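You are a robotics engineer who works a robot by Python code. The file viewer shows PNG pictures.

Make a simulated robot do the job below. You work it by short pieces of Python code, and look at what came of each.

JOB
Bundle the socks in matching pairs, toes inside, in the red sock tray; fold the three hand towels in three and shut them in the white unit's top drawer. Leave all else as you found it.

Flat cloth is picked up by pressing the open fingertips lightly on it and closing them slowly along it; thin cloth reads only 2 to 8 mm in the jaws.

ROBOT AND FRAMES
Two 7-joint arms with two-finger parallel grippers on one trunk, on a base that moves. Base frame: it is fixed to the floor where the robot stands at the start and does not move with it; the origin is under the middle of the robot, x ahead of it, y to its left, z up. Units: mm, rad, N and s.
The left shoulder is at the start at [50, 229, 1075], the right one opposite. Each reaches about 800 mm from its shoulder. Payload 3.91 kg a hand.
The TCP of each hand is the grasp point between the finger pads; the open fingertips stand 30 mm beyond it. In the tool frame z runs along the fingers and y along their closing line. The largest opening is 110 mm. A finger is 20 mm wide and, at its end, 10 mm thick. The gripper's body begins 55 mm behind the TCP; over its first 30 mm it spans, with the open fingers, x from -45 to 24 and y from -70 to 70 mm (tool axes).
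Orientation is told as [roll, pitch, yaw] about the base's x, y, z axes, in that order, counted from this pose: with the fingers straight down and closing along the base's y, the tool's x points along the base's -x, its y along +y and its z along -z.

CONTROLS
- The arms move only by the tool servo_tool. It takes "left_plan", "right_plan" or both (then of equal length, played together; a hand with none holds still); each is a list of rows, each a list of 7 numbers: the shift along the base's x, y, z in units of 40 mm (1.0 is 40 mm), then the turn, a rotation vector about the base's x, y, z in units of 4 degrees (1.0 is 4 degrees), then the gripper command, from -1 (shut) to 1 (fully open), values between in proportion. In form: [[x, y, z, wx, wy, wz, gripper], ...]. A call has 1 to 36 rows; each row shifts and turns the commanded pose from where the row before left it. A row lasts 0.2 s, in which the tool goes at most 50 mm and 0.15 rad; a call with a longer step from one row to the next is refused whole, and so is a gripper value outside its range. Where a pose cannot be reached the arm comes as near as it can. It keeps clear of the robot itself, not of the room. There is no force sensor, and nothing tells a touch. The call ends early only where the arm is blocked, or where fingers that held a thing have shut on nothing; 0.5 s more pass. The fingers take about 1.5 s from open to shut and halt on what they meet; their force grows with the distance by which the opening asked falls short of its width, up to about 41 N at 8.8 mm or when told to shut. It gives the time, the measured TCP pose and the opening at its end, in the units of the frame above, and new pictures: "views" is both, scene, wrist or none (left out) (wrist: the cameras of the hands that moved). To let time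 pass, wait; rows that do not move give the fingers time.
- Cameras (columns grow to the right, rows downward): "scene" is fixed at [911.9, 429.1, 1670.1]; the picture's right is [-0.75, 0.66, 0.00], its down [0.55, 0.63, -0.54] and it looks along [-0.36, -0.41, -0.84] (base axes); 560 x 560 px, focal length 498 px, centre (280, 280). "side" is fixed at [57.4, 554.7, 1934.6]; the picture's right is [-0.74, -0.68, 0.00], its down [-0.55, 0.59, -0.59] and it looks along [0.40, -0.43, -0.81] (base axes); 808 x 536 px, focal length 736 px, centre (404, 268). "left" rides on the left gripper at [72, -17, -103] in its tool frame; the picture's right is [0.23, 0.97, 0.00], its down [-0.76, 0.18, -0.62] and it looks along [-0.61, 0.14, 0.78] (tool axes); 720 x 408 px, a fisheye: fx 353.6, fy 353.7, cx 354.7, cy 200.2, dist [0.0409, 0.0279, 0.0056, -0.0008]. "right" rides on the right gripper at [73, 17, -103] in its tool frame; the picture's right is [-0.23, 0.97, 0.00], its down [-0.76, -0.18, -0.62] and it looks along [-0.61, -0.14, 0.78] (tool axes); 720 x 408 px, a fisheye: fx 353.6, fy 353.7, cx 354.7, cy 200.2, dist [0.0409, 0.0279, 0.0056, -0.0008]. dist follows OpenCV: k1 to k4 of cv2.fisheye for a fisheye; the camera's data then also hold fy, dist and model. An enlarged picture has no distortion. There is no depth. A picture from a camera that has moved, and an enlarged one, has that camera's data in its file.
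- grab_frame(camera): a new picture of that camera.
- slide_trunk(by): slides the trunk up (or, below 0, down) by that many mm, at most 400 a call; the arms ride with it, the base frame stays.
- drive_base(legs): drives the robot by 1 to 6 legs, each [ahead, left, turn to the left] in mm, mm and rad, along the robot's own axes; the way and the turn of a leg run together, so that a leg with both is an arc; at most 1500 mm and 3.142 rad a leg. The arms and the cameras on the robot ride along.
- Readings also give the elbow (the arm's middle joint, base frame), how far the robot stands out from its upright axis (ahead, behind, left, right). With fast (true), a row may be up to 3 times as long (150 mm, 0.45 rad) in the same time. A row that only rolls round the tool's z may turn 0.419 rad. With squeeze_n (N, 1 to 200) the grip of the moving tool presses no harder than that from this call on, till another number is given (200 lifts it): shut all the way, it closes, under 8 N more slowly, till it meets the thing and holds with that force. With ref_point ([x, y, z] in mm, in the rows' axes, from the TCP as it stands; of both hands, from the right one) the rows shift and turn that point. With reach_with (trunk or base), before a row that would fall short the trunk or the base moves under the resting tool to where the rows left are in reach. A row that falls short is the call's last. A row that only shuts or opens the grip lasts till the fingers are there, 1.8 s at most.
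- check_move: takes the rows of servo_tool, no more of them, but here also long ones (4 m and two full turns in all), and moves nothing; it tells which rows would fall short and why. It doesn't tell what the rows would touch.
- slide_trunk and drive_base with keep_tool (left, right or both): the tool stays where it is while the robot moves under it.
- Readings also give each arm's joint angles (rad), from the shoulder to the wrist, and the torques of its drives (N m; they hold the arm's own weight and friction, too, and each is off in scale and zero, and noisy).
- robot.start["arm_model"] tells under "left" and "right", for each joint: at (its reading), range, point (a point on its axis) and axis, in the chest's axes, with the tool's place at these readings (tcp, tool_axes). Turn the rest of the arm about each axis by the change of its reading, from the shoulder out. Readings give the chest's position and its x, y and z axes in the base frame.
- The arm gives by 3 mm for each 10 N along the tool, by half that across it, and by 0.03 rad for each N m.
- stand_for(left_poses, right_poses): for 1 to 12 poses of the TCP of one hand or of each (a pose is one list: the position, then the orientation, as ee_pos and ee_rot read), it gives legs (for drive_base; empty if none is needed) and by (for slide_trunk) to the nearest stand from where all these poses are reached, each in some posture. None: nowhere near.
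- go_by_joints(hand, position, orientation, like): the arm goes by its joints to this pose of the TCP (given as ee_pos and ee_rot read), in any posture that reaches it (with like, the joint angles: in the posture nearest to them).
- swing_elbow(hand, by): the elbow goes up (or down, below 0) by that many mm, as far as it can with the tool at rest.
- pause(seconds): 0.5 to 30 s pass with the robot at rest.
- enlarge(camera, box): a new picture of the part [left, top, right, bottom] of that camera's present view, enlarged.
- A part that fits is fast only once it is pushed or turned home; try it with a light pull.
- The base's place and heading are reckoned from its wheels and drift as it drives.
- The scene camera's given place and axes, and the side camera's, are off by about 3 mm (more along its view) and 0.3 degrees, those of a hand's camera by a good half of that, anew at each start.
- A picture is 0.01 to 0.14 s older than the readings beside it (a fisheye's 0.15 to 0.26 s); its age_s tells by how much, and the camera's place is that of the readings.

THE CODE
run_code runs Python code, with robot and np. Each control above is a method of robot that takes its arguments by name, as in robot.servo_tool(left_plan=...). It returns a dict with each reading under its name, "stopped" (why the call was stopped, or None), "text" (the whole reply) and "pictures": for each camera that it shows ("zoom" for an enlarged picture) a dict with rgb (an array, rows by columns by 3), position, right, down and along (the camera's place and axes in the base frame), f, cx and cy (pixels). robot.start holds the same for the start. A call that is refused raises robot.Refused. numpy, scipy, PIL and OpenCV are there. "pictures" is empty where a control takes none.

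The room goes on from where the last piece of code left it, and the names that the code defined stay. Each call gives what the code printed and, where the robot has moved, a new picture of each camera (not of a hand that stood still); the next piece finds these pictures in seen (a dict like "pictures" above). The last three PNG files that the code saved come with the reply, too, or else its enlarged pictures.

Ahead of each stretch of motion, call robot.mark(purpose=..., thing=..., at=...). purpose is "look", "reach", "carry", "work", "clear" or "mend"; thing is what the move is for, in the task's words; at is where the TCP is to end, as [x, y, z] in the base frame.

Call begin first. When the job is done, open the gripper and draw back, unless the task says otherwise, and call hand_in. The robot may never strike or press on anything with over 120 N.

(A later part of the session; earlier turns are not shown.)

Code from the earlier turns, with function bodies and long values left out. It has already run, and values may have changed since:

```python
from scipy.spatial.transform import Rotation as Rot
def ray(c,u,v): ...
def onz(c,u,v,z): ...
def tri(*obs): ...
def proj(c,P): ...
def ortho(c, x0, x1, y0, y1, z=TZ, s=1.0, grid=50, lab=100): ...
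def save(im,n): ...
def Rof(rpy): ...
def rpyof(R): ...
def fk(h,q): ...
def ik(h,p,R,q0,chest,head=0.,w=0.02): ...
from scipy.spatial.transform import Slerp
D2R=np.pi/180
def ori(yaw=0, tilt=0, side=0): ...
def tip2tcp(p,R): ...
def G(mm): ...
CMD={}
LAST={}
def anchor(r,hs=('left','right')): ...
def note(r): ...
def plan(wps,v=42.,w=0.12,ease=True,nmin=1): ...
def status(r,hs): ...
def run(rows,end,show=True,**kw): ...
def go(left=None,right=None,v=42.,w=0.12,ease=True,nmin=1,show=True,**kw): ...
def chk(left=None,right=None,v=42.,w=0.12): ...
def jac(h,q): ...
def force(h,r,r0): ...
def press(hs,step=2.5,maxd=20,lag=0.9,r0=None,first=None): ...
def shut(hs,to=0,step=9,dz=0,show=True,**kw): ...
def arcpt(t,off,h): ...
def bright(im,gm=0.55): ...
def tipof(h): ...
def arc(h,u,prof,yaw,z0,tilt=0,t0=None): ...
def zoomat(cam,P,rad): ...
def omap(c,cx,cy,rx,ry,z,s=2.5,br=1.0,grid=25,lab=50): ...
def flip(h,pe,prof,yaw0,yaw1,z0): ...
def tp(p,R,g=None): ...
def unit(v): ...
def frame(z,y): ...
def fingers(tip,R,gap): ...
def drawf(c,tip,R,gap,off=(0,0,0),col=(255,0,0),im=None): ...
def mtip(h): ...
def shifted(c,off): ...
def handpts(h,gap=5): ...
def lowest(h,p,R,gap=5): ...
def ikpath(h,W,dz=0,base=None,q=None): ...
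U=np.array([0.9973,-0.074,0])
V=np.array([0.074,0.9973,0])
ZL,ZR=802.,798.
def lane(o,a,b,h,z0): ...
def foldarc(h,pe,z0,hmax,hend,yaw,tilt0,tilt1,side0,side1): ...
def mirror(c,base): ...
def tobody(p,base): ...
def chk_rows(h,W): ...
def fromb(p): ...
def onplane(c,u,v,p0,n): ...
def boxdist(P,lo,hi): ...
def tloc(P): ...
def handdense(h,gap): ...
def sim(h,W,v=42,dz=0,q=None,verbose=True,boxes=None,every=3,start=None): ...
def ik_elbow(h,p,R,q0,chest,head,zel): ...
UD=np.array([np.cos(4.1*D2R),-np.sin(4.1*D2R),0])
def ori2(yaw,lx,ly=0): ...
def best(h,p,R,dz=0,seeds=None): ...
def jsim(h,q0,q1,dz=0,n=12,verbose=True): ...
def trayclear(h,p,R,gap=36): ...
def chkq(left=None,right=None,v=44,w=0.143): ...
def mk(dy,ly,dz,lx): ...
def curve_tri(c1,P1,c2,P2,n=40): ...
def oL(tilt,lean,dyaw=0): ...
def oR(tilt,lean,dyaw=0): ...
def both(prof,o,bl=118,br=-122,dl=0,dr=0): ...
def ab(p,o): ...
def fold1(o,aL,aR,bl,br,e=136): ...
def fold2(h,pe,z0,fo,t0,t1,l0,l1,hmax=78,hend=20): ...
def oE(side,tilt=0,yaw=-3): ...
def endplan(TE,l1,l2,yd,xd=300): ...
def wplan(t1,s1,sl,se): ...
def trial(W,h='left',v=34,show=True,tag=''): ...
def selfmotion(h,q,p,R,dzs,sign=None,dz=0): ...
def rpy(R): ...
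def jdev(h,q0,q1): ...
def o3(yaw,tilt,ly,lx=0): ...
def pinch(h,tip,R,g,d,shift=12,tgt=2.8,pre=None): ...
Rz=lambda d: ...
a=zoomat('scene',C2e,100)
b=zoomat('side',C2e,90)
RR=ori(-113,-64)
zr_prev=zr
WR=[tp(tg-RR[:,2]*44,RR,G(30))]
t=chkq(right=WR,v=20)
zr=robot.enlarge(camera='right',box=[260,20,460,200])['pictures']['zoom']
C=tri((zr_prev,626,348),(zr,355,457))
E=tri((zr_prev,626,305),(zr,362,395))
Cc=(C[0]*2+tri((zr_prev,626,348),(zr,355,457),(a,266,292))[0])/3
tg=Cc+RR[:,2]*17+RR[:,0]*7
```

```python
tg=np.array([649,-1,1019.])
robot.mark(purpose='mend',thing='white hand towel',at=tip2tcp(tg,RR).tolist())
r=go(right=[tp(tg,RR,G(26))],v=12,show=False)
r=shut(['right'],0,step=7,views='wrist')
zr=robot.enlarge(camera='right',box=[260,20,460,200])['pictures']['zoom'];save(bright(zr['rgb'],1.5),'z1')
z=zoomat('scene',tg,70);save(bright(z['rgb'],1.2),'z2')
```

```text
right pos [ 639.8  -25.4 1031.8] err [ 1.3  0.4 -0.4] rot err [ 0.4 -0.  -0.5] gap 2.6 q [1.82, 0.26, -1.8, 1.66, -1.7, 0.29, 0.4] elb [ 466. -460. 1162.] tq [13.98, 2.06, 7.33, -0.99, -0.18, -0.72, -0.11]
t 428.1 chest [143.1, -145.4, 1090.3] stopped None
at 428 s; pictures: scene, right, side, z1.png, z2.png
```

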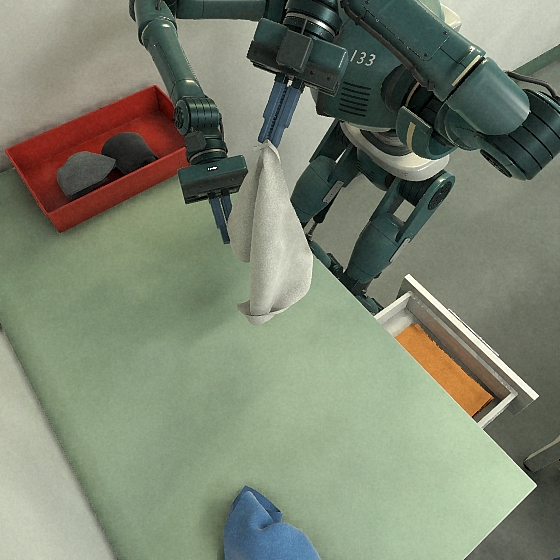

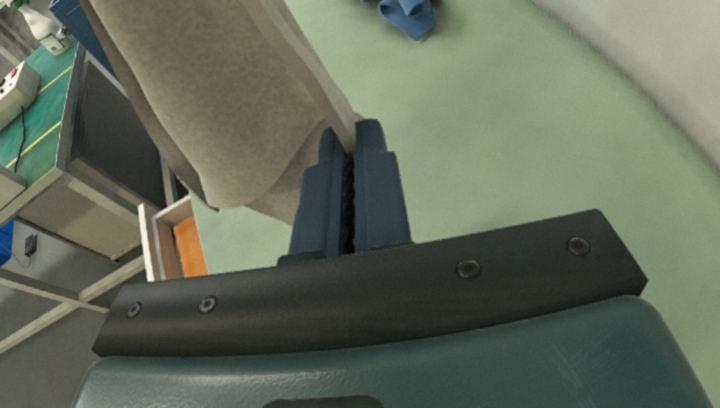

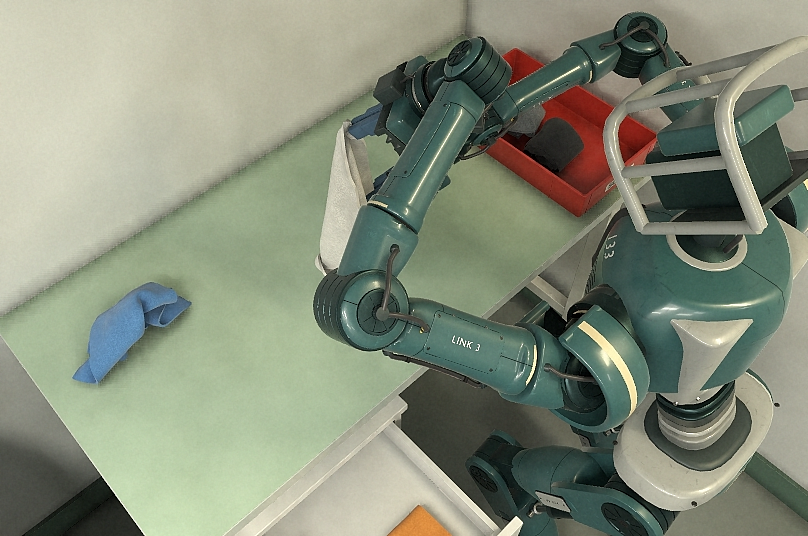

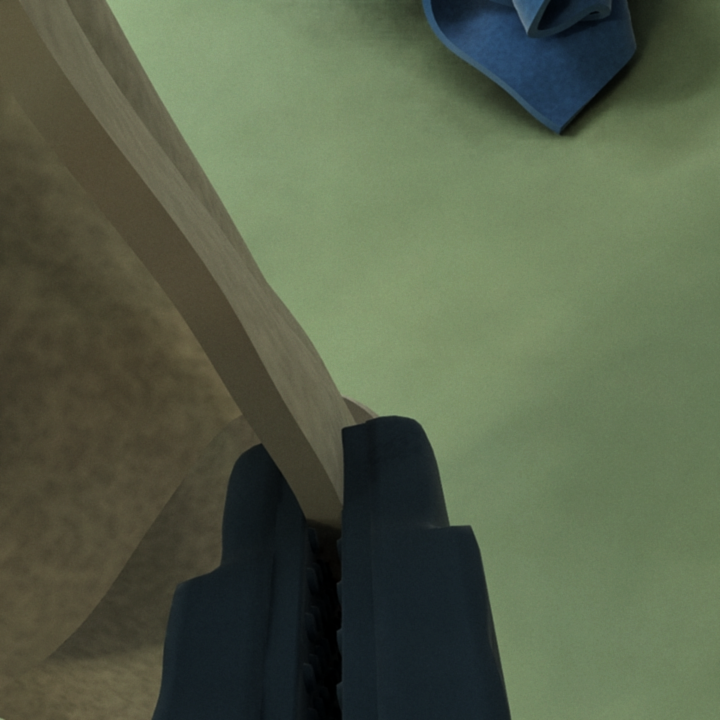

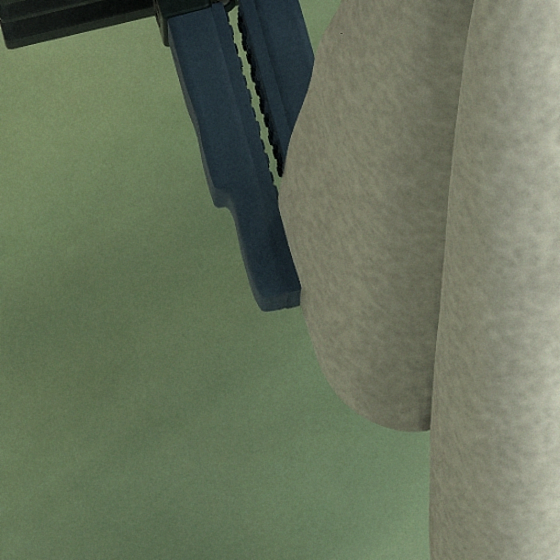

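```python
import inspect, time
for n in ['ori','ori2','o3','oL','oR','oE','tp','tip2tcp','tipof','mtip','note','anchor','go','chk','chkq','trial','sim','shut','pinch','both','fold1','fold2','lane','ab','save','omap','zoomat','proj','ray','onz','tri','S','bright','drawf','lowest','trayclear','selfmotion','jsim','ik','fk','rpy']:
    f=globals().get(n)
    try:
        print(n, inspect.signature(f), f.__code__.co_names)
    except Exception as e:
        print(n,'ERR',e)
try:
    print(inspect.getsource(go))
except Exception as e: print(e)
print(U,V,UD,ZL,ZR)
print(CMD, G)
```

```text
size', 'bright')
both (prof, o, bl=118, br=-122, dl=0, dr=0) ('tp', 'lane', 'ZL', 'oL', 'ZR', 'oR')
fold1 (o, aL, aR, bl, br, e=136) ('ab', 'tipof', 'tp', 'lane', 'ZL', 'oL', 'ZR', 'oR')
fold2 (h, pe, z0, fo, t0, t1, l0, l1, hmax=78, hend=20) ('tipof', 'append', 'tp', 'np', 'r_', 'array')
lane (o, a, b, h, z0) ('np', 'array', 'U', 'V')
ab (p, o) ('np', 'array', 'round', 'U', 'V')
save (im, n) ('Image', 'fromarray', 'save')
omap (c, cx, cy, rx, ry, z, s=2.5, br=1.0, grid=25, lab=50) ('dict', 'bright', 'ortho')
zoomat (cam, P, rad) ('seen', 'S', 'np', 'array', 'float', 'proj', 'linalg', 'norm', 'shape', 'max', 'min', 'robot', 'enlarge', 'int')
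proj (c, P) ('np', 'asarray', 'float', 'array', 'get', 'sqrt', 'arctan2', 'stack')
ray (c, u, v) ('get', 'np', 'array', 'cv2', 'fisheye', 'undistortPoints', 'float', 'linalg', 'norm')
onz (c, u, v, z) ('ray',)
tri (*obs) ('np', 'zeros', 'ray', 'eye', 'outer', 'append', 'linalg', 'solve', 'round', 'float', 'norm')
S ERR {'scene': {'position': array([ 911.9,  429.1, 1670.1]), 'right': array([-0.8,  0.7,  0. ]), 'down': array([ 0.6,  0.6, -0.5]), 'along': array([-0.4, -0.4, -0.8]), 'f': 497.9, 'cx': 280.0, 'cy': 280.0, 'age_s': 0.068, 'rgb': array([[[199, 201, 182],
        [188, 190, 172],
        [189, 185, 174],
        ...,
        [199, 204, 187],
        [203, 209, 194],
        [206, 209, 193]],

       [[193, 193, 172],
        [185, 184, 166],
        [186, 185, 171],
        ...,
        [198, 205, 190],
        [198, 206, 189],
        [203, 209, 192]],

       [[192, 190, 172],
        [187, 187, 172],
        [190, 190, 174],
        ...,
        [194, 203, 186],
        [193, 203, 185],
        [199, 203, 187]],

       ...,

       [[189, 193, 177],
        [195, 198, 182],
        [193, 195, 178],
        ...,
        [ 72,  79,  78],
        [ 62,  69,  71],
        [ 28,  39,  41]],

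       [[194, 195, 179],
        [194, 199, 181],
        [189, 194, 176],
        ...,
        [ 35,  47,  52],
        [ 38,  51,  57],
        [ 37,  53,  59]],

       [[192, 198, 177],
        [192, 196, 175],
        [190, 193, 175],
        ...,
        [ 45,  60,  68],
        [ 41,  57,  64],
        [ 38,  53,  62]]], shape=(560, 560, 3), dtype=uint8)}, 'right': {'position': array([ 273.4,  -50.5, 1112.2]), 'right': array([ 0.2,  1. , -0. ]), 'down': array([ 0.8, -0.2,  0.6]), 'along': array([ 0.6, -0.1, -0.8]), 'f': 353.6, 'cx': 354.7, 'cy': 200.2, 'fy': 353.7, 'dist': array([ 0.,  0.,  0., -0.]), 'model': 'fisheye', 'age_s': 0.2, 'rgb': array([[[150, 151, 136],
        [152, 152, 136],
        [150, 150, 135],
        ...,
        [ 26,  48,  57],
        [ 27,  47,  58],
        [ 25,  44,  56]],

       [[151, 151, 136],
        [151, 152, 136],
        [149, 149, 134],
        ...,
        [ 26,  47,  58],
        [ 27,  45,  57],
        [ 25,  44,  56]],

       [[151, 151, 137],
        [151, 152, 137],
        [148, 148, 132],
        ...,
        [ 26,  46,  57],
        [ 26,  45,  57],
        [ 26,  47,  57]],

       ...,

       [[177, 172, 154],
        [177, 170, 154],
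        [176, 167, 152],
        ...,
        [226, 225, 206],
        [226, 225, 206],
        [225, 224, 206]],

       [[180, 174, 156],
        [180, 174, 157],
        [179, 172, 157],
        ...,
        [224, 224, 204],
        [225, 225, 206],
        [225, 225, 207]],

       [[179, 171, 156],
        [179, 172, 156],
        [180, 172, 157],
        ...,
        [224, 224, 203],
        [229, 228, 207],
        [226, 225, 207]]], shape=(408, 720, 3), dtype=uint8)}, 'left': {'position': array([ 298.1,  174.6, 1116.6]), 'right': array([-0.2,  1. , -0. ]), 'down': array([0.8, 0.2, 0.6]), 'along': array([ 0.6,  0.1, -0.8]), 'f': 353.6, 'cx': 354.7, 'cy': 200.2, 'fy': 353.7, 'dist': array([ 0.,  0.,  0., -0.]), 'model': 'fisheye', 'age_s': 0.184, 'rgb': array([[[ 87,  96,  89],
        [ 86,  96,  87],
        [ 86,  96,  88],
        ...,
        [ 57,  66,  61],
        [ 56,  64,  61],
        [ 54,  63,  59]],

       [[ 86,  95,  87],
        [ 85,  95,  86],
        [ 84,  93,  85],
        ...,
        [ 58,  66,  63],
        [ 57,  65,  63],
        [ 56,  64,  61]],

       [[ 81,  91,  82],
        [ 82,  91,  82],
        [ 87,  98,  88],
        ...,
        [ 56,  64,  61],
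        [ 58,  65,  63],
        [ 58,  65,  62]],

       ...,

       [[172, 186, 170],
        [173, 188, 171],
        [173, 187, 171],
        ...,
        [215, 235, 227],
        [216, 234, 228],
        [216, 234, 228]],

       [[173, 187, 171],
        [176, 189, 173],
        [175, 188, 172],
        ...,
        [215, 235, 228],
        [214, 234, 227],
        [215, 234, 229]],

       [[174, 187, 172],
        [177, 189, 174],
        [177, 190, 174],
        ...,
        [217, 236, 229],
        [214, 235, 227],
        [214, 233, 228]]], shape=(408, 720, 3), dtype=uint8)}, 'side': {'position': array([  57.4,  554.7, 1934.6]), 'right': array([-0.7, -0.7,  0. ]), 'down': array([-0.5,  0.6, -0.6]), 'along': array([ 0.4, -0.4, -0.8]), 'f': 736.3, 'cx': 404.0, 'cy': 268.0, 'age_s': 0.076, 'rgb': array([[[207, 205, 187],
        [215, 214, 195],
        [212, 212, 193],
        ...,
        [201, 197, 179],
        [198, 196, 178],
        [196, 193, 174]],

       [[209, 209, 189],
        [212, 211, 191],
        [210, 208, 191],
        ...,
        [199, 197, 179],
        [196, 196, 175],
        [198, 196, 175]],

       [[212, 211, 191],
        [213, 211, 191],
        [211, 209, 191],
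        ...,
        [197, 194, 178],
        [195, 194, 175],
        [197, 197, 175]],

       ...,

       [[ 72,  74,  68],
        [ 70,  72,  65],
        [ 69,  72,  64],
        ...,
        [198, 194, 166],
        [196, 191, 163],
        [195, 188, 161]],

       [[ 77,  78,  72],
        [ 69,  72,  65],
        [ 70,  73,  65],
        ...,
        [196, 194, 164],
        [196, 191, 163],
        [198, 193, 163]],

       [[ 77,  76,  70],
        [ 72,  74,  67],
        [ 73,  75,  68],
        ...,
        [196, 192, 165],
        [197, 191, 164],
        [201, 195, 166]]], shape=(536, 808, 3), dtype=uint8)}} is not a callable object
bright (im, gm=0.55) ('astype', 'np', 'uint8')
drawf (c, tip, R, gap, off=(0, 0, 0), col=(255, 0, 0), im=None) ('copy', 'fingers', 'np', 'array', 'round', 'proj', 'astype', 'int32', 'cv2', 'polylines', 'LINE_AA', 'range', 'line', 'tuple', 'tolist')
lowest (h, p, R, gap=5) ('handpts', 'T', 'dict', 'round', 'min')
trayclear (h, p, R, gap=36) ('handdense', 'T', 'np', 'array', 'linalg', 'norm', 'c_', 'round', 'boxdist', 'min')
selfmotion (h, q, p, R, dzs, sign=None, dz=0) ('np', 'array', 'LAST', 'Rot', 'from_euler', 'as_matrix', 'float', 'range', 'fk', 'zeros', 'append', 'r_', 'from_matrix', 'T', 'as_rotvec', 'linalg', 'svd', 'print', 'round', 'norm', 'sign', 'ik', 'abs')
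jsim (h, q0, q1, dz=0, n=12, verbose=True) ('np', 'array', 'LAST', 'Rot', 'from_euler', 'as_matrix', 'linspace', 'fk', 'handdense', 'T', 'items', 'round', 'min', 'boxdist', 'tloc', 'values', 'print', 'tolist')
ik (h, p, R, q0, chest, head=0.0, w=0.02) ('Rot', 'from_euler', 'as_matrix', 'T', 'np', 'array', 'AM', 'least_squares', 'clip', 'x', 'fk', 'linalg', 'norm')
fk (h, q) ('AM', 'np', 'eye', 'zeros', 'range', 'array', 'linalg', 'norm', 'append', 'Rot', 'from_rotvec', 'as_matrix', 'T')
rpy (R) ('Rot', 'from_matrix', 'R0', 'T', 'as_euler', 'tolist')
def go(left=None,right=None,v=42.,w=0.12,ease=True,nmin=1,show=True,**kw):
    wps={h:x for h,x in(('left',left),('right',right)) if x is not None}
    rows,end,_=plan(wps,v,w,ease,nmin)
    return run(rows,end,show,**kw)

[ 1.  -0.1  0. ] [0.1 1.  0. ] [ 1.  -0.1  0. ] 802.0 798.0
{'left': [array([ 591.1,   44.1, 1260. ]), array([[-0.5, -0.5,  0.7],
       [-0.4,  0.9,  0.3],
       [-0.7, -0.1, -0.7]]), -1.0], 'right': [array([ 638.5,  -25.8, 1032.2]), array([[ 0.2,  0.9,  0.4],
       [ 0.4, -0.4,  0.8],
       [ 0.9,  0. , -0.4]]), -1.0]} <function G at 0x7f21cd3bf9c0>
at 428 s; pictures: none, as the robot has not moved
```

```python
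a=robot.grab_frame(camera='scene')['pictures']['scene']; b=robot.grab_frame(camera='side')['pictures']['side']
l=robot.grab_frame(camera='left')['pictures']['left']; r=robot.grab_frame(camera='right')['pictures']['right']
save(np.vstack([l['rgb'],r['rgb']]),'w.png'); save(a['rgb'],'a.png'); save(b['rgb'],'b.png')
print({k:v for k,v in LAST.items() if k not in('pictures',)}.keys())
print(LAST['text'])
```

```text
dict_keys(['stopped', 'clock', 'left_ee_pos', 'left_ee_rot', 'left_finger_gap', 'left_joint angles', 'left_joint torques', 'left_elbow', 'right_ee_pos', 'right_ee_rot', 'right_finger_gap', 'right_joint angles', 'right_joint torques', 'right_elbow', 'trunk travel left (down, up)', 'robot x, y, heading', 'stands out', 'chest position', 'chest axes', 'arm_model', 'stopped in leg 1', "left joints allow a turn about the tool's z of", "right joints allow a turn about the tool's z of"])
Traceback (most recent call last):
  File "code199", line 5, in <module>
    print(LAST['text'])
          ~~~~^^^^^^^^
KeyError: 'text'
at 428 s; pictures: w.png.png, a.png.png, b.png.png
```

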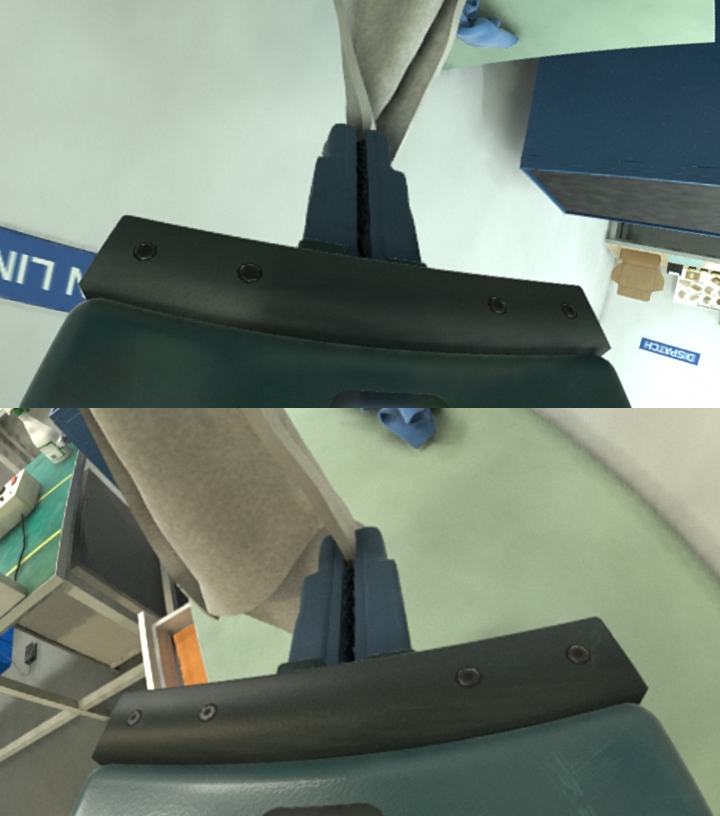

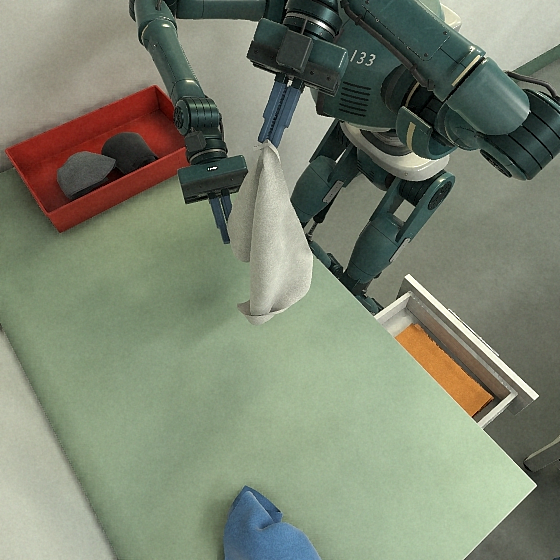

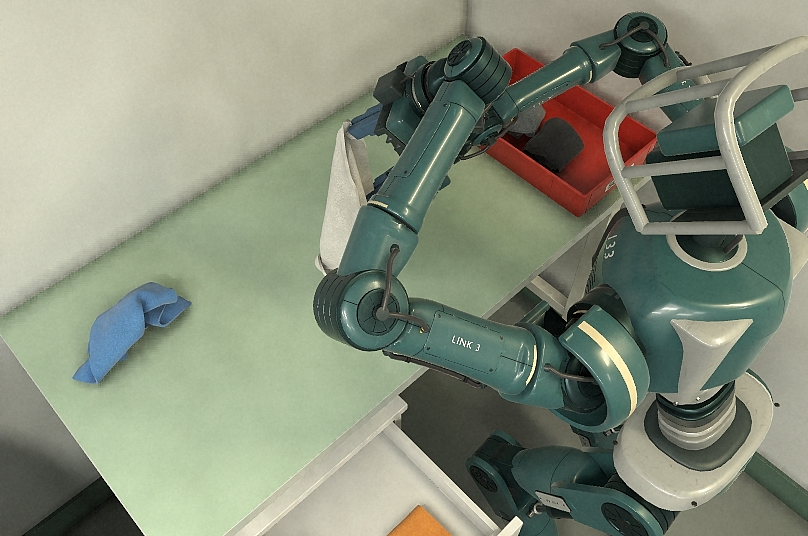

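```python
np.set_printoptions(precision=2,suppress=True)
print(tipof('left'),CMD['left'][1]); print(tipof('right'),CMD['right'][1])
print(LAST['left_joint angles'],LAST['right_joint angles'])
print([ (j['range']) for j in robot.start['arm_model']['left']['joints']] if 'joints' in robot.start['arm_model']['left'] else robot.start['arm_model']['left'])
```

```text
[ 612.   52. 1240.] [[-0.54 -0.47  0.7 ]
 [-0.41  0.87  0.26]
 [-0.73 -0.14 -0.67]]
[ 649.   -1. 1019.] [[ 0.17  0.92  0.35]
 [ 0.4  -0.39  0.83]
 [ 0.9   0.   -0.44]]
[2.381, 0.747, -1.504, 1.869, -1.679, 1.925, -1.552] [1.824, 0.258, -1.799, 1.658, -1.702, 0.29, 0.401]
{'at': [2.31762, 0.85172, -2.00521, 2.06682, 2.05251, -1.49034, 1.09729], 'range': [[-1.15192, 2.96706], [-0.40143, 2.56563], [-2.56563, 2.56563], [0.03491, 2.51327], [-2.86234, 2.86234], [-2.00713, 2.00713], [-3.00197, 3.00197]], 'point': [[50.0, 164.6, 0.0], [50.0, 229.0, 0.0], [95.0, 299.0, 41.6], [215.6, 450.3, 141.8], [275.9, 373.0, 143.8], [370.1, 192.8, 128.1], [370.5, 192.7, 73.1]], 'axis': [[0.0, -1.0, 0.0], [-0.6793, 0.0, 0.7338], [-0.4833, -0.7524, -0.4475], [0.3839, 0.2772, -0.8808], [-0.4619, 0.8836, 0.0767], [-0.8864, -0.4629, -0.006], [-0.007, 0.0005, 1.0]], 'slides': [False, False, False, False, False, False, False], 'tcp': [371.5, 192.7, -61.9], 'tool_axes': [[-0.9999, -0.0077, -0.007], [-0.0077, 1.0, -0.0005], [0.007, -0.0005, -1.0]]}
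at 428 s; pictures: none, as the robot has not moved
```

```python
oLn=oL
def oL(tilt,lean,dyaw=0): return Rot.from_rotvec(-V*lean*D2R).as_matrix()@ori(-274.2+dyaw,-tilt)
oO=(724,-14)
Ls,Rs_=both([(-6,384,44,10,12)],oO,bl=111,br=-115)
print(Ls,Rs_)
def mids(h,Rend,fs):
    return Slerp([0,1],Rot.from_matrix([CMD[h][1],Rend]))(fs).as_matrix()
fs=[.33,.66,1]
RLm=mids('left',Ls[0][1],fs);RRm=mids('right',Rs_[0][1],fs)
print(np.degrees(Rot.from_matrix(Ls[0][1]@CMD['left'][1].T).as_rotvec()),np.degrees(Rot.from_matrix(Rs_[0][1]@CMD['right'][1].T).as_rotvec()))
pl=Ls[0][0]+30*Ls[0][1][:,2];pr=Rs_[0][0]+30*Rs_[0][1][:,2];print(pl,pr)
PL=[(655,72,1242),(700,88,1228),pl];PR=[(672,-55,1070),(700,-107,1135),pr]
for a,b in zip(PL,PR): print(np.linalg.norm(np.array(a)-b))
WL=[tp(p,R) for p,R in zip(PL,RLm)];WR=[tp(p,R) for p,R in zip(PR,RRm)]
sim('left',WL,v=22,every=2);sim('right',WR,v=22,every=2)
print(chkq(left=WL,right=WR,v=22,w=0.1))
```

```text
[(array([ 731.7 ,  117.18, 1206.5 ]), array([[-0.02, -0.98,  0.22],
       [-0.7 , -0.14, -0.7 ],
       [ 0.71, -0.17, -0.68]]), None)] [(array([ 711.99, -148.87, 1202.5 ]), array([[ 0.08,  0.95,  0.32],
       [ 0.7 , -0.28,  0.66],
       [ 0.71,  0.17, -0.68]]), None)]
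[-85.06  41.77  39.16] [-20.09  -3.12   5.02]
[ 738.2    96.26 1186.  ] [ 721.47 -129.13 1182.  ]
214.48076836863487
216.04166264866598
226.04480555863256
2 [ 623.28   57.84 1242.04] [2.36, 0.74, -1.49, 1.75, -1.63, 1.92, -1.52] 0.0 [ 394.6   260.52 1262.84] {'table': 317, 'unit': 518}
4 [ 640.05   65.72 1242.8 ] [2.32, 0.74, -1.47, 1.58, -1.54, 1.91, -1.48] 0.0 [ 400.81  259.62 1256.96] {'table': 317, 'unit': 518}
6 [ 657.02   72.81 1241.8 ] [2.28, 0.74, -1.45, 1.42, -1.46, 1.89, -1.43] 0.0 [ 407.81  257.99 1250.47] {'table': 317, 'unit': 518}
8 [ 675.     79.78 1237.77] [2.23, 0.73, -1.43, 1.26, -1.38, 1.87, -1.38] 0.0 [ 415.56  256.43 1242.27] {'table': 317, 'unit': 518}
10 [ 692.8    85.93 1231.15] [2.18, 0.73, -1.4, 1.11, -1.3, 1.84, -1.33] 0.0 [ 423.61  255.24 1232.27] {'table': 317, 'unit': 518}
12 [ 708.66   90.2  1222.66] [2.12, 0.73, -1.37, 0.99, -1.21, 1.81, -1.26] 0.0 [ 430.92  255.73 1219.98] {'table': 314, 'unit': 518}
14 [ 723.46   93.55 1207.51] [2.04, 0.76, -1.34, 0.93, -1.11, 1.75, -1.18] 0.0 [ 436.06  261.77 1201.46] {'table': 309, 'unit': 518}
16 [ 735.56   95.83 1190.26] [1.95, 0.8, -1.3, 0.91, -1.02, 1.68, -1.1] 0.0 [ 437.82  270.8  1180.72] {'table': 301, 'unit': 514}
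17 [ 738.2    96.26 1186.  ] [1.93, 0.81, -1.3, 0.91, -1.0, 1.66, -1.08] 0.0 [ 437.8   273.18 1175.54] {'table': 299, 'unit': 512}
worst {'table': 299, 'unit': 512} err 0.0 elbow ymin 255
2 [ 657.26  -21.73 1037.06] [1.81, 0.31, -1.71, 1.64, -1.47, 0.42, 0.12] 0.0 [ 461.68 -475.55 1159.36] {'table': 225, 'unit': 445}
4 [ 669.91  -50.58 1065.29] [1.82, 0.36, -1.61, 1.59, -1.32, 0.59, -0.09] 0.0 [ 455.89 -489.18 1162.42] {'table': 253, 'unit': 479}
6 [ 682.93  -77.85 1095.33] [1.85, 0.38, -1.54, 1.51, -1.21, 0.74, -0.23] 0.0 [ 450.9  -495.69 1170.81] {'table': 283, 'unit': 514}
8 [ 696.61 -102.3  1127.25] [1.89, 0.38, -1.49, 1.39, -1.14, 0.89, -0.35] 0.0 [ 447.65 -494.18 1183.15] {'table': 292, 'unit': 552}
10 [ 711.89 -120.76 1161.23] [1.95, 0.32, -1.46, 1.21, -1.08, 1.07, -0.47] 0.0 [ 447.14 -477.35 1202.27] {'table': 299, 'unit': 590}
12 [ 721.47 -129.13 1182.  ] [1.99, 0.26, -1.45, 1.07, -1.06, 1.17, -0.55] 0.0 [ 447.21 -460.34 1215.22] {'table': 304, 'unit': 612}
worst {'table': 214, 'unit': 432} err 0.1 elbow ymin -496
every row is in reach
at 428 s; pictures: scene, side
```

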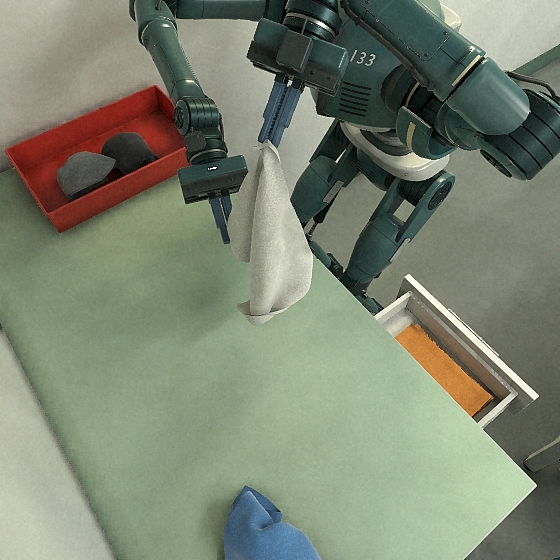

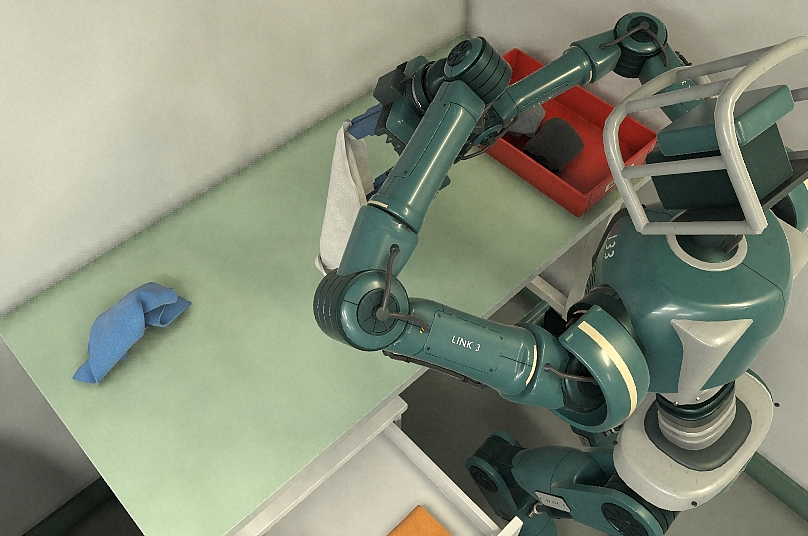

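```python
robot.mark(purpose='work',thing='white hand towel',at=Ls[0][0].round().tolist())
r=go(left=WL,right=WR,v=24,w=0.11)
time.sleep(3)
```

```text
left pos [ 731.2  116.1 1205.6] err [-0.5  -1.08 -0.9 ] rot err [-0.53 -0.08  0.13] gap 2.2 q [2.02, 0.83, -1.5, 0.92, -0.86, 1.6, -1.12] elb [ 428.  278. 1188.] tq [13.42, -1.25, 4.45, -1.66, -0.03, -0.36, 0.05]
right pos [ 713.6 -146.7 1201.8] err [ 1.61  2.17 -0.7 ] rot err [ 0.27  0.08 -0.12] gap 2.6 q [1.99, 0.26, -1.46, 1.07, -1.06, 1.17, -0.55] elb [ 448. -459. 1215.] tq [16.15, 3.62, 5.69, -1.94, -0.23, -0.4, -0.14]
t 432.0 chest [143.2, -145.0, 1089.5] stopped None
at 432 s; pictures: scene, right, left, side
```

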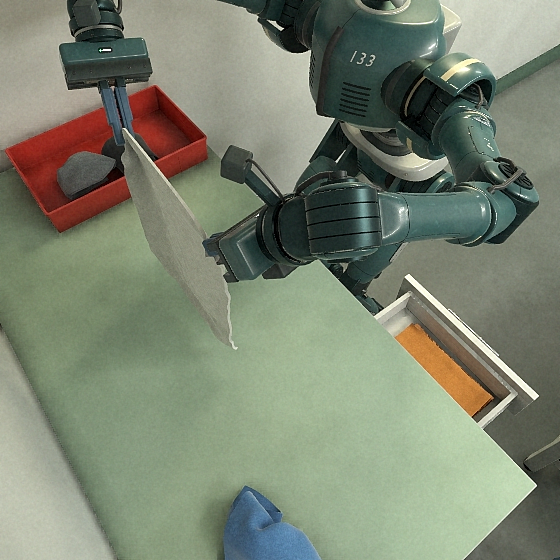

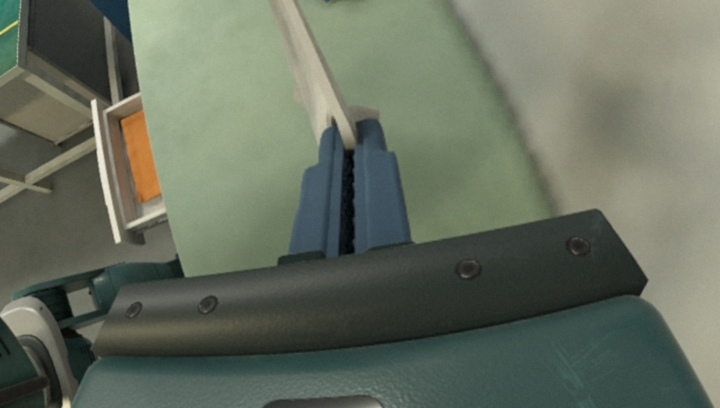

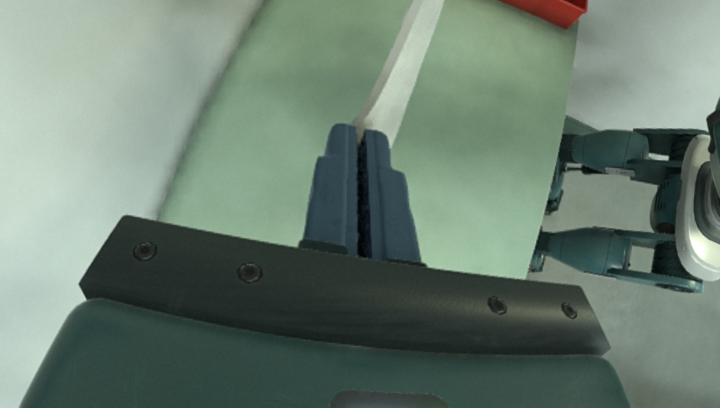

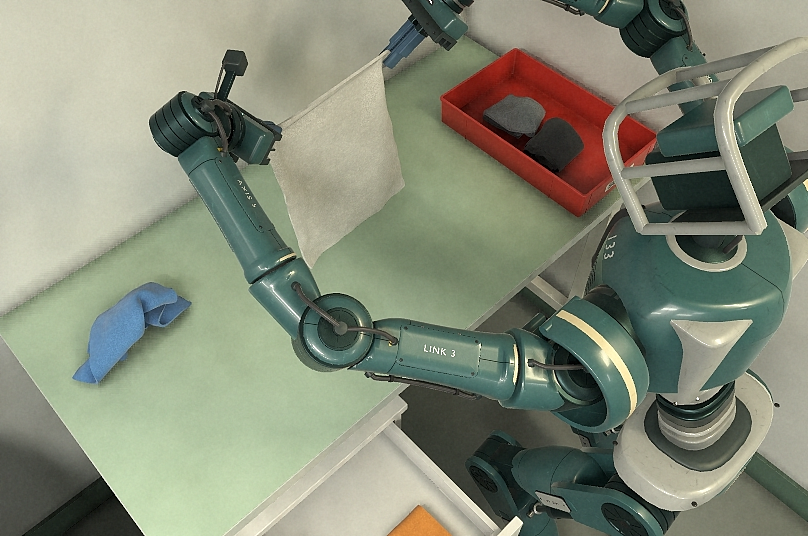

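```python
za=robot.enlarge(camera='scene',box=[90,110,330,370])['pictures']['zoom']
zb=robot.enlarge(camera='side',box=[190,40,520,280])['pictures']['zoom']
save(za['rgb'],'za');save(zb['rgb'],'zb');print(za['rgb'].shape,zb['rgb'].shape)
```

```text
(560, 560, 3) (536, 808, 3)
at 435 s; pictures: za.png, zb.png
```

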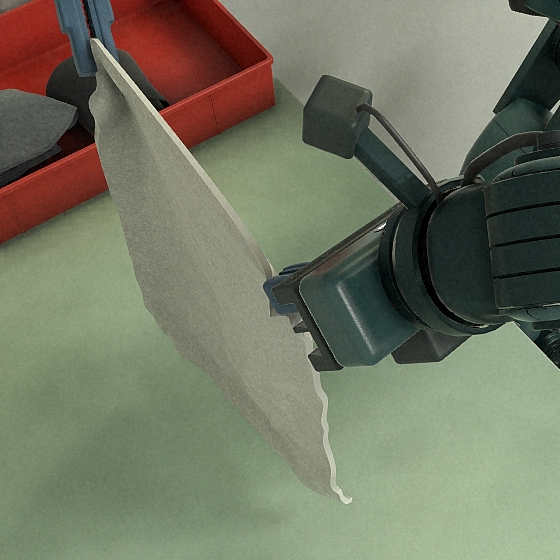

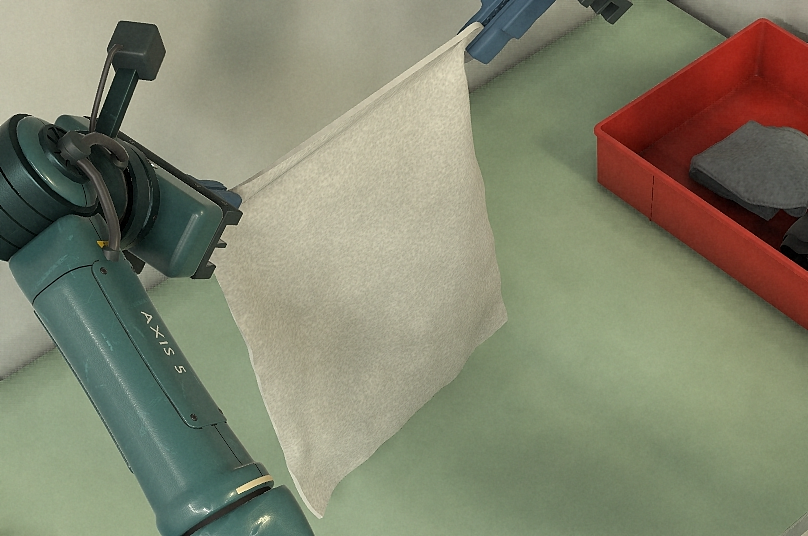

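```python
print(tri((za,350,502),(zb,320,518)))
print(tri((za,145,305),(zb,507,321)))
print(tri((za,95,40),(zb,480,24)))
P2=[(-4,360,43,10,9),(40,330,41,9,4),(100,271,38,6,0),(170,201,35,2,0),(234,132,32,-4,0)]
L,R=both(P2,oO,bl=111,br=-115)
q=sim('left',L,v=26,every=3);sim('right',R,v=26,every=3)
print(chkq(left=L,right=R,v=26,w=0.1))
```

```text
(array([704.31,  86.98, 849.34]), [2.3, 2.3])
(array([ 727.76, -169.65,  874.17]), [7.2, 7.2])
(array([ 714.41, -122.69, 1210.29]), [2.7, 2.7])
3 [ 706.48   98.62 1140.36] [1.97, 0.93, -1.51, 1.12, -0.86, 1.6, -1.16] 0.0 [ 412.59  301.84 1169.16] {'table': 301, 'unit': 514}
6 [ 646.41  103.04 1087.23] [1.93, 1.12, -1.54, 1.45, -0.87, 1.57, -1.13] 0.0 [ 373.23  338.56 1144.18] {'table': 277, 'unit': 490}
9 [ 591.01  107.18 1031.88] [1.89, 1.3, -1.57, 1.72, -0.9, 1.51, -1.08] 0.0 [ 331.14  364.03 1121.65] {'table': 222, 'unit': 435}
12 [536.68 111.22 975.62] [1.83, 1.45, -1.63, 1.95, -0.95, 1.45, -1.04] 0.0 [ 290.41  379.39 1103.34] {'table': 167, 'unit': 380}
15 [498.85 114.02 934.  ] [1.78, 1.54, -1.68, 2.07, -1.0, 1.42, -1.03] 0.0 [ 264.93  385.29 1093.64] {'table': 125, 'unit': 338}
worst {'table': 125, 'unit': 338} err 0.0 elbow ymin 279
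3 [ 689.76 -126.77 1136.36] [1.94, 0.33, -1.47, 1.24, -1.06, 1.17, -0.58] 0.0 [ 447.35 -478.94 1199.41] {'table': 298, 'unit': 570}
6 [ 629.69 -122.3  1083.23] [1.91, 0.42, -1.51, 1.53, -1.08, 1.11, -0.48] 0.0 [ 440.64 -505.72 1187.05] {'table': 273, 'unit': 521}
9 [ 574.28 -118.21 1027.88] [1.88, 0.48, -1.58, 1.77, -1.14, 1.02, -0.32] 0.0 [ 435.65 -522.16 1176.94] {'table': 218, 'unit': 471}
12 [ 519.96 -114.19  971.62] [1.85, 0.49, -1.67, 1.97, -1.23, 0.93, -0.15] 0.0 [ 436.17 -526.89 1166.82] {'table': 163, 'unit': 421}
15 [ 482.12 -111.37  930.  ] [1.82, 0.48, -1.74, 2.07, -1.31, 0.87, -0.03] 0.0 [ 441.13 -523.03 1156.64] {'table': 121, 'unit': 384}
worst {'table': 121, 'unit': 384} err 0.0 elbow ymin -527
every row is in reach
at 435 s; pictures: scene, side
```

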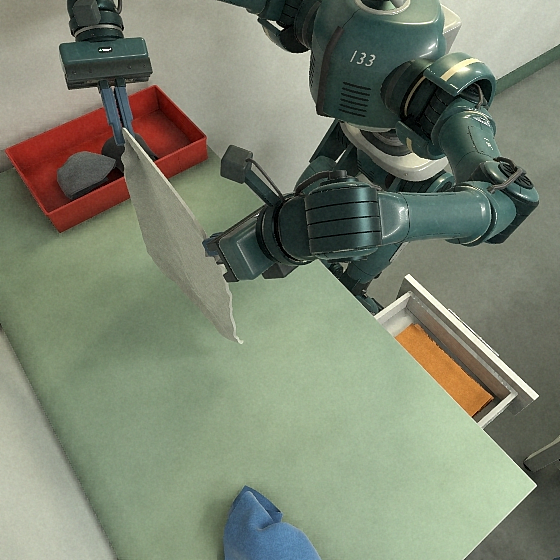

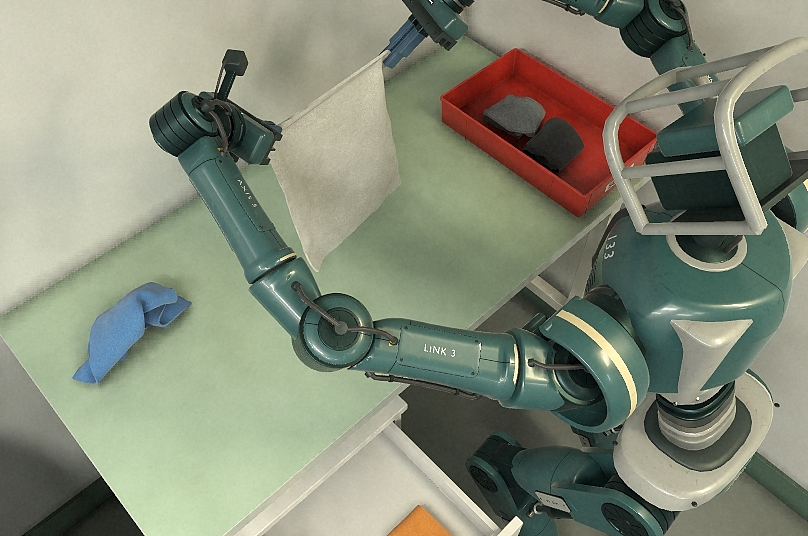

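```python
time.sleep(3)
za=robot.enlarge(camera='scene',box=[90,110,330,370])['pictures']['zoom']
zb=robot.enlarge(camera='side',box=[190,40,520,280])['pictures']['zoom']
save(za['rgb'],'za');save(zb['rgb'],'zb')
```

```text
at 435 s; pictures: za.png, zb.png
```

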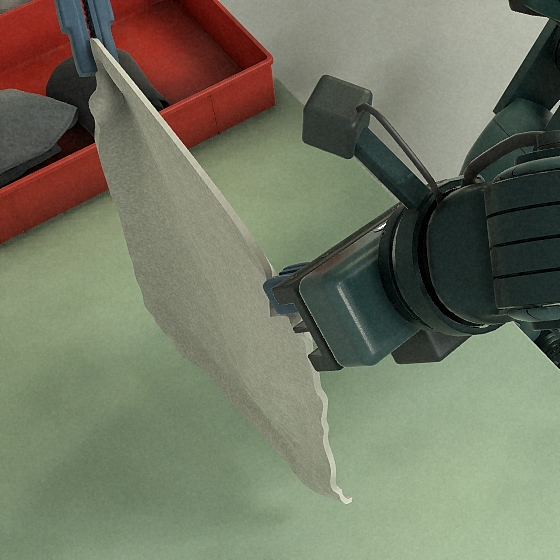

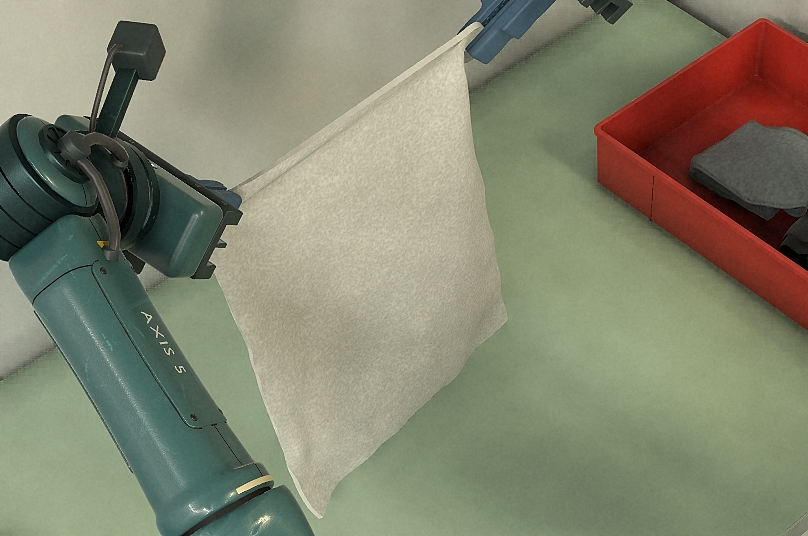

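```python
print(onz(zb,507,321,848))
P2=[(-12,352,43,10,9),(32,324,41,9,4),(94,263,38,6,0),(164,192,35,2,0),(228,123,32,-4,0)]
L,R=both(P2,oO,bl=111,br=-115,dl=1.5)
print(chkq(left=L,right=R,v=26,w=0.1))
robot.mark(purpose='work',thing='white hand towel',at=L[-1][0].round().tolist())
r=go(left=L,right=R,v=[18,22,26,26,26],w=0.1)
time.sleep(1.5)
za=zoomat('scene',(640,-10,802),230);zb=zoomat('side',(640,-10,802),200)
save(omap(za,630,-10,170,190,802,s=2.5),'ma');save(omap(zb,630,-10,170,190,802,s=2.5),'mb')
```

```text
[ 740.96 -178.7   848.  ]
every row is in reach
left pos [506.6 128.1 951.3] err [-1.16 -1.2  -0.58] rot err [-0.18 -0.2   0.36] gap 2.2 q [1.73, 1.52, -1.66, 2.06, -1.02, 1.39, -1.04] elb [ 268.  385. 1093.] tq [6.4, -0.69, 5.49, -1.15, 0.16, 0.15, -0.02]
right pos [ 490.5 -126.7  945.5] err [ 1.79  1.1  -0.88] rot err [-0.15 -0.24 -0.47] gap 2.6 q [1.82, 0.47, -1.77, 2.05, -1.33, 0.84, -0.04] elb [ 443. -520. 1155.] tq [11.75, 1.97, 6.26, -0.57, 0.12, -0.11, -0.13]
t 439.1 chest [143.2, -145.3, 1089.4] stopped None
at 439 s; pictures: scene, right, left, side, ma.png, mb.png
```

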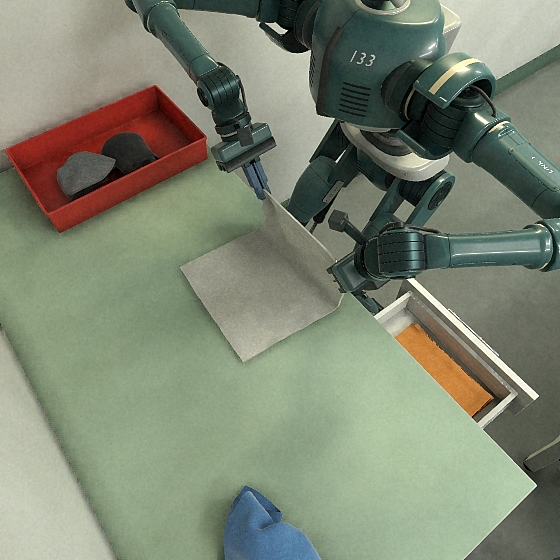

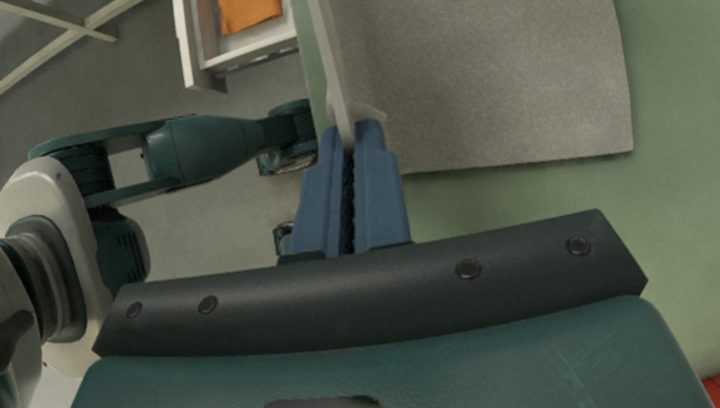

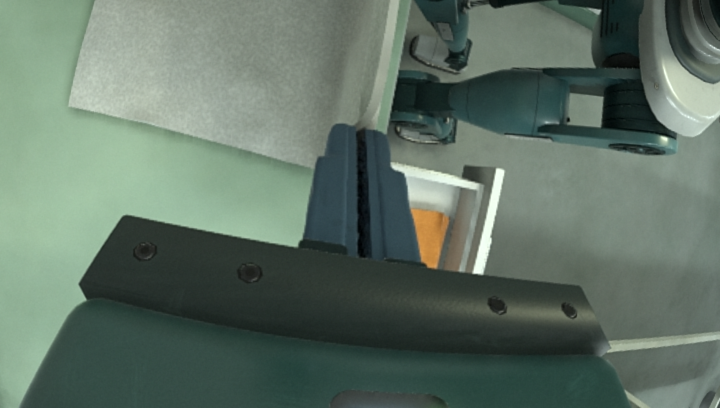

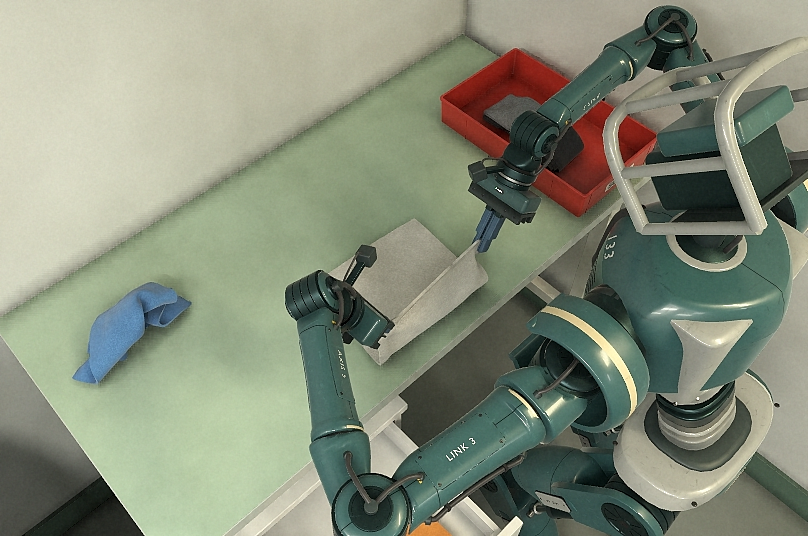

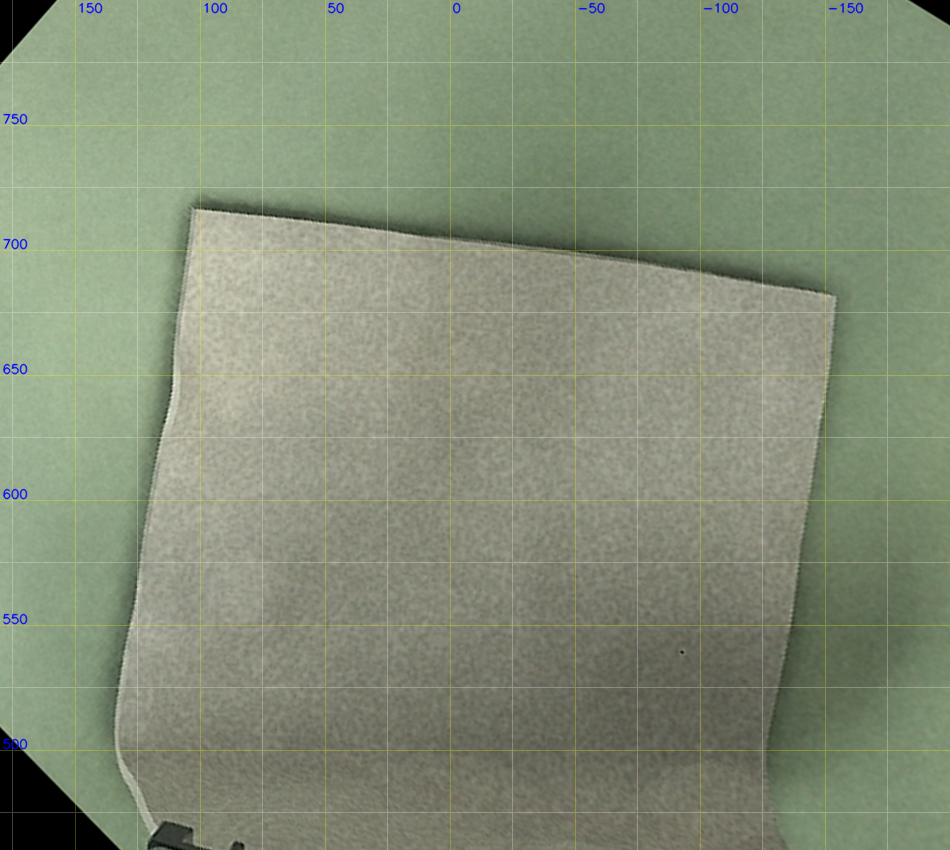

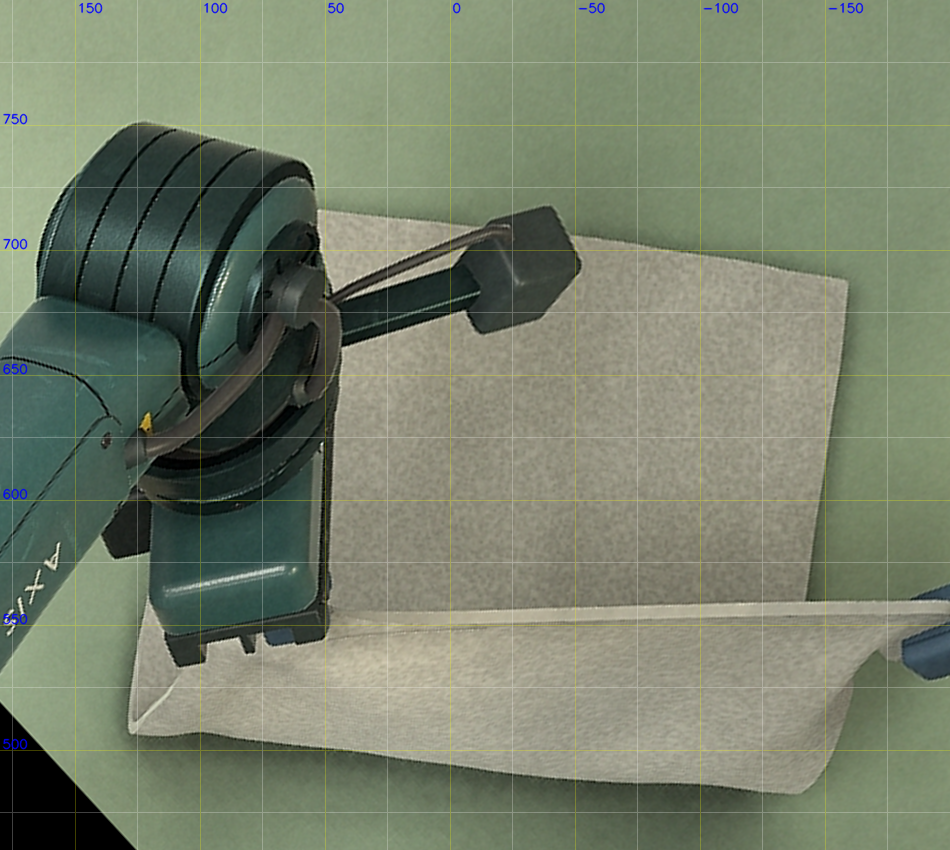

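```python
cl,cr=seen['left'],seen['right']
zl=robot.enlarge(camera='left',box=[40,0,440,230])['pictures']['zoom']
zr=robot.enlarge(camera='right',box=[280,0,680,230])['pictures']['zoom']
save(np.vstack([zl['rgb'],zr['rgb']]),'zz')
print('L corner',onz(cl,68,106,ZL+3),ab(onz(cl,68,106,ZL+3),oO),'L edge',onz(cl,305,166,ZL+3),ab(onz(cl,305,166,ZL+3),oO), ab(onz(cl,190,136,ZL+3),oO), ab(onz(cl,94,0,ZL+3),oO))
print('R corner',onz(cr,634,151,ZR+2),ab(onz(cr,634,151,ZR+2),oO),'R edge',onz(cr,405,174,ZR+2),ab(onz(cr,405,174,ZR+2),oO),ab(onz(cr,520,163,ZR+2),oO),ab(onz(cr,613,0,ZR+2),oO))
print(ab(tipof('left'),oO),ab(tipof('right'),oO))
for p in[(717,103),(682,-155),(505,134),(510,-128)]: print(ab(p,oO))
```

```text
L corner [716.93  99.85 805.  ] (np.float64(15.5), np.float64(113.0)) L edge [517.53 128.88 805.  ] (np.float64(216.5), np.float64(127.2)) (np.float64(125.1), np.float64(120.6)) (np.float64(17.2), np.float64(24.8))
R corner [ 686.2  -163.89  800.  ] (np.float64(26.6), np.float64(-152.3)) R edge [ 500.1  -135.43  800.  ] (np.float64(214.3), np.float64(-137.7)) (np.float64(125.7), np.float64(-145.4)) (np.float64(16.9), np.float64(-29.9))
(np.float64(228.0), np.float64(111.0)) (np.float64(228.0), np.float64(-115.0))
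(np.float64(15.6), np.float64(116.2))
(np.float64(31.5), np.float64(-143.7))
(np.float64(229.4), np.float64(131.4))
(np.float64(205.0), np.float64(-129.5))
at 439 s; pictures: zz.png
```

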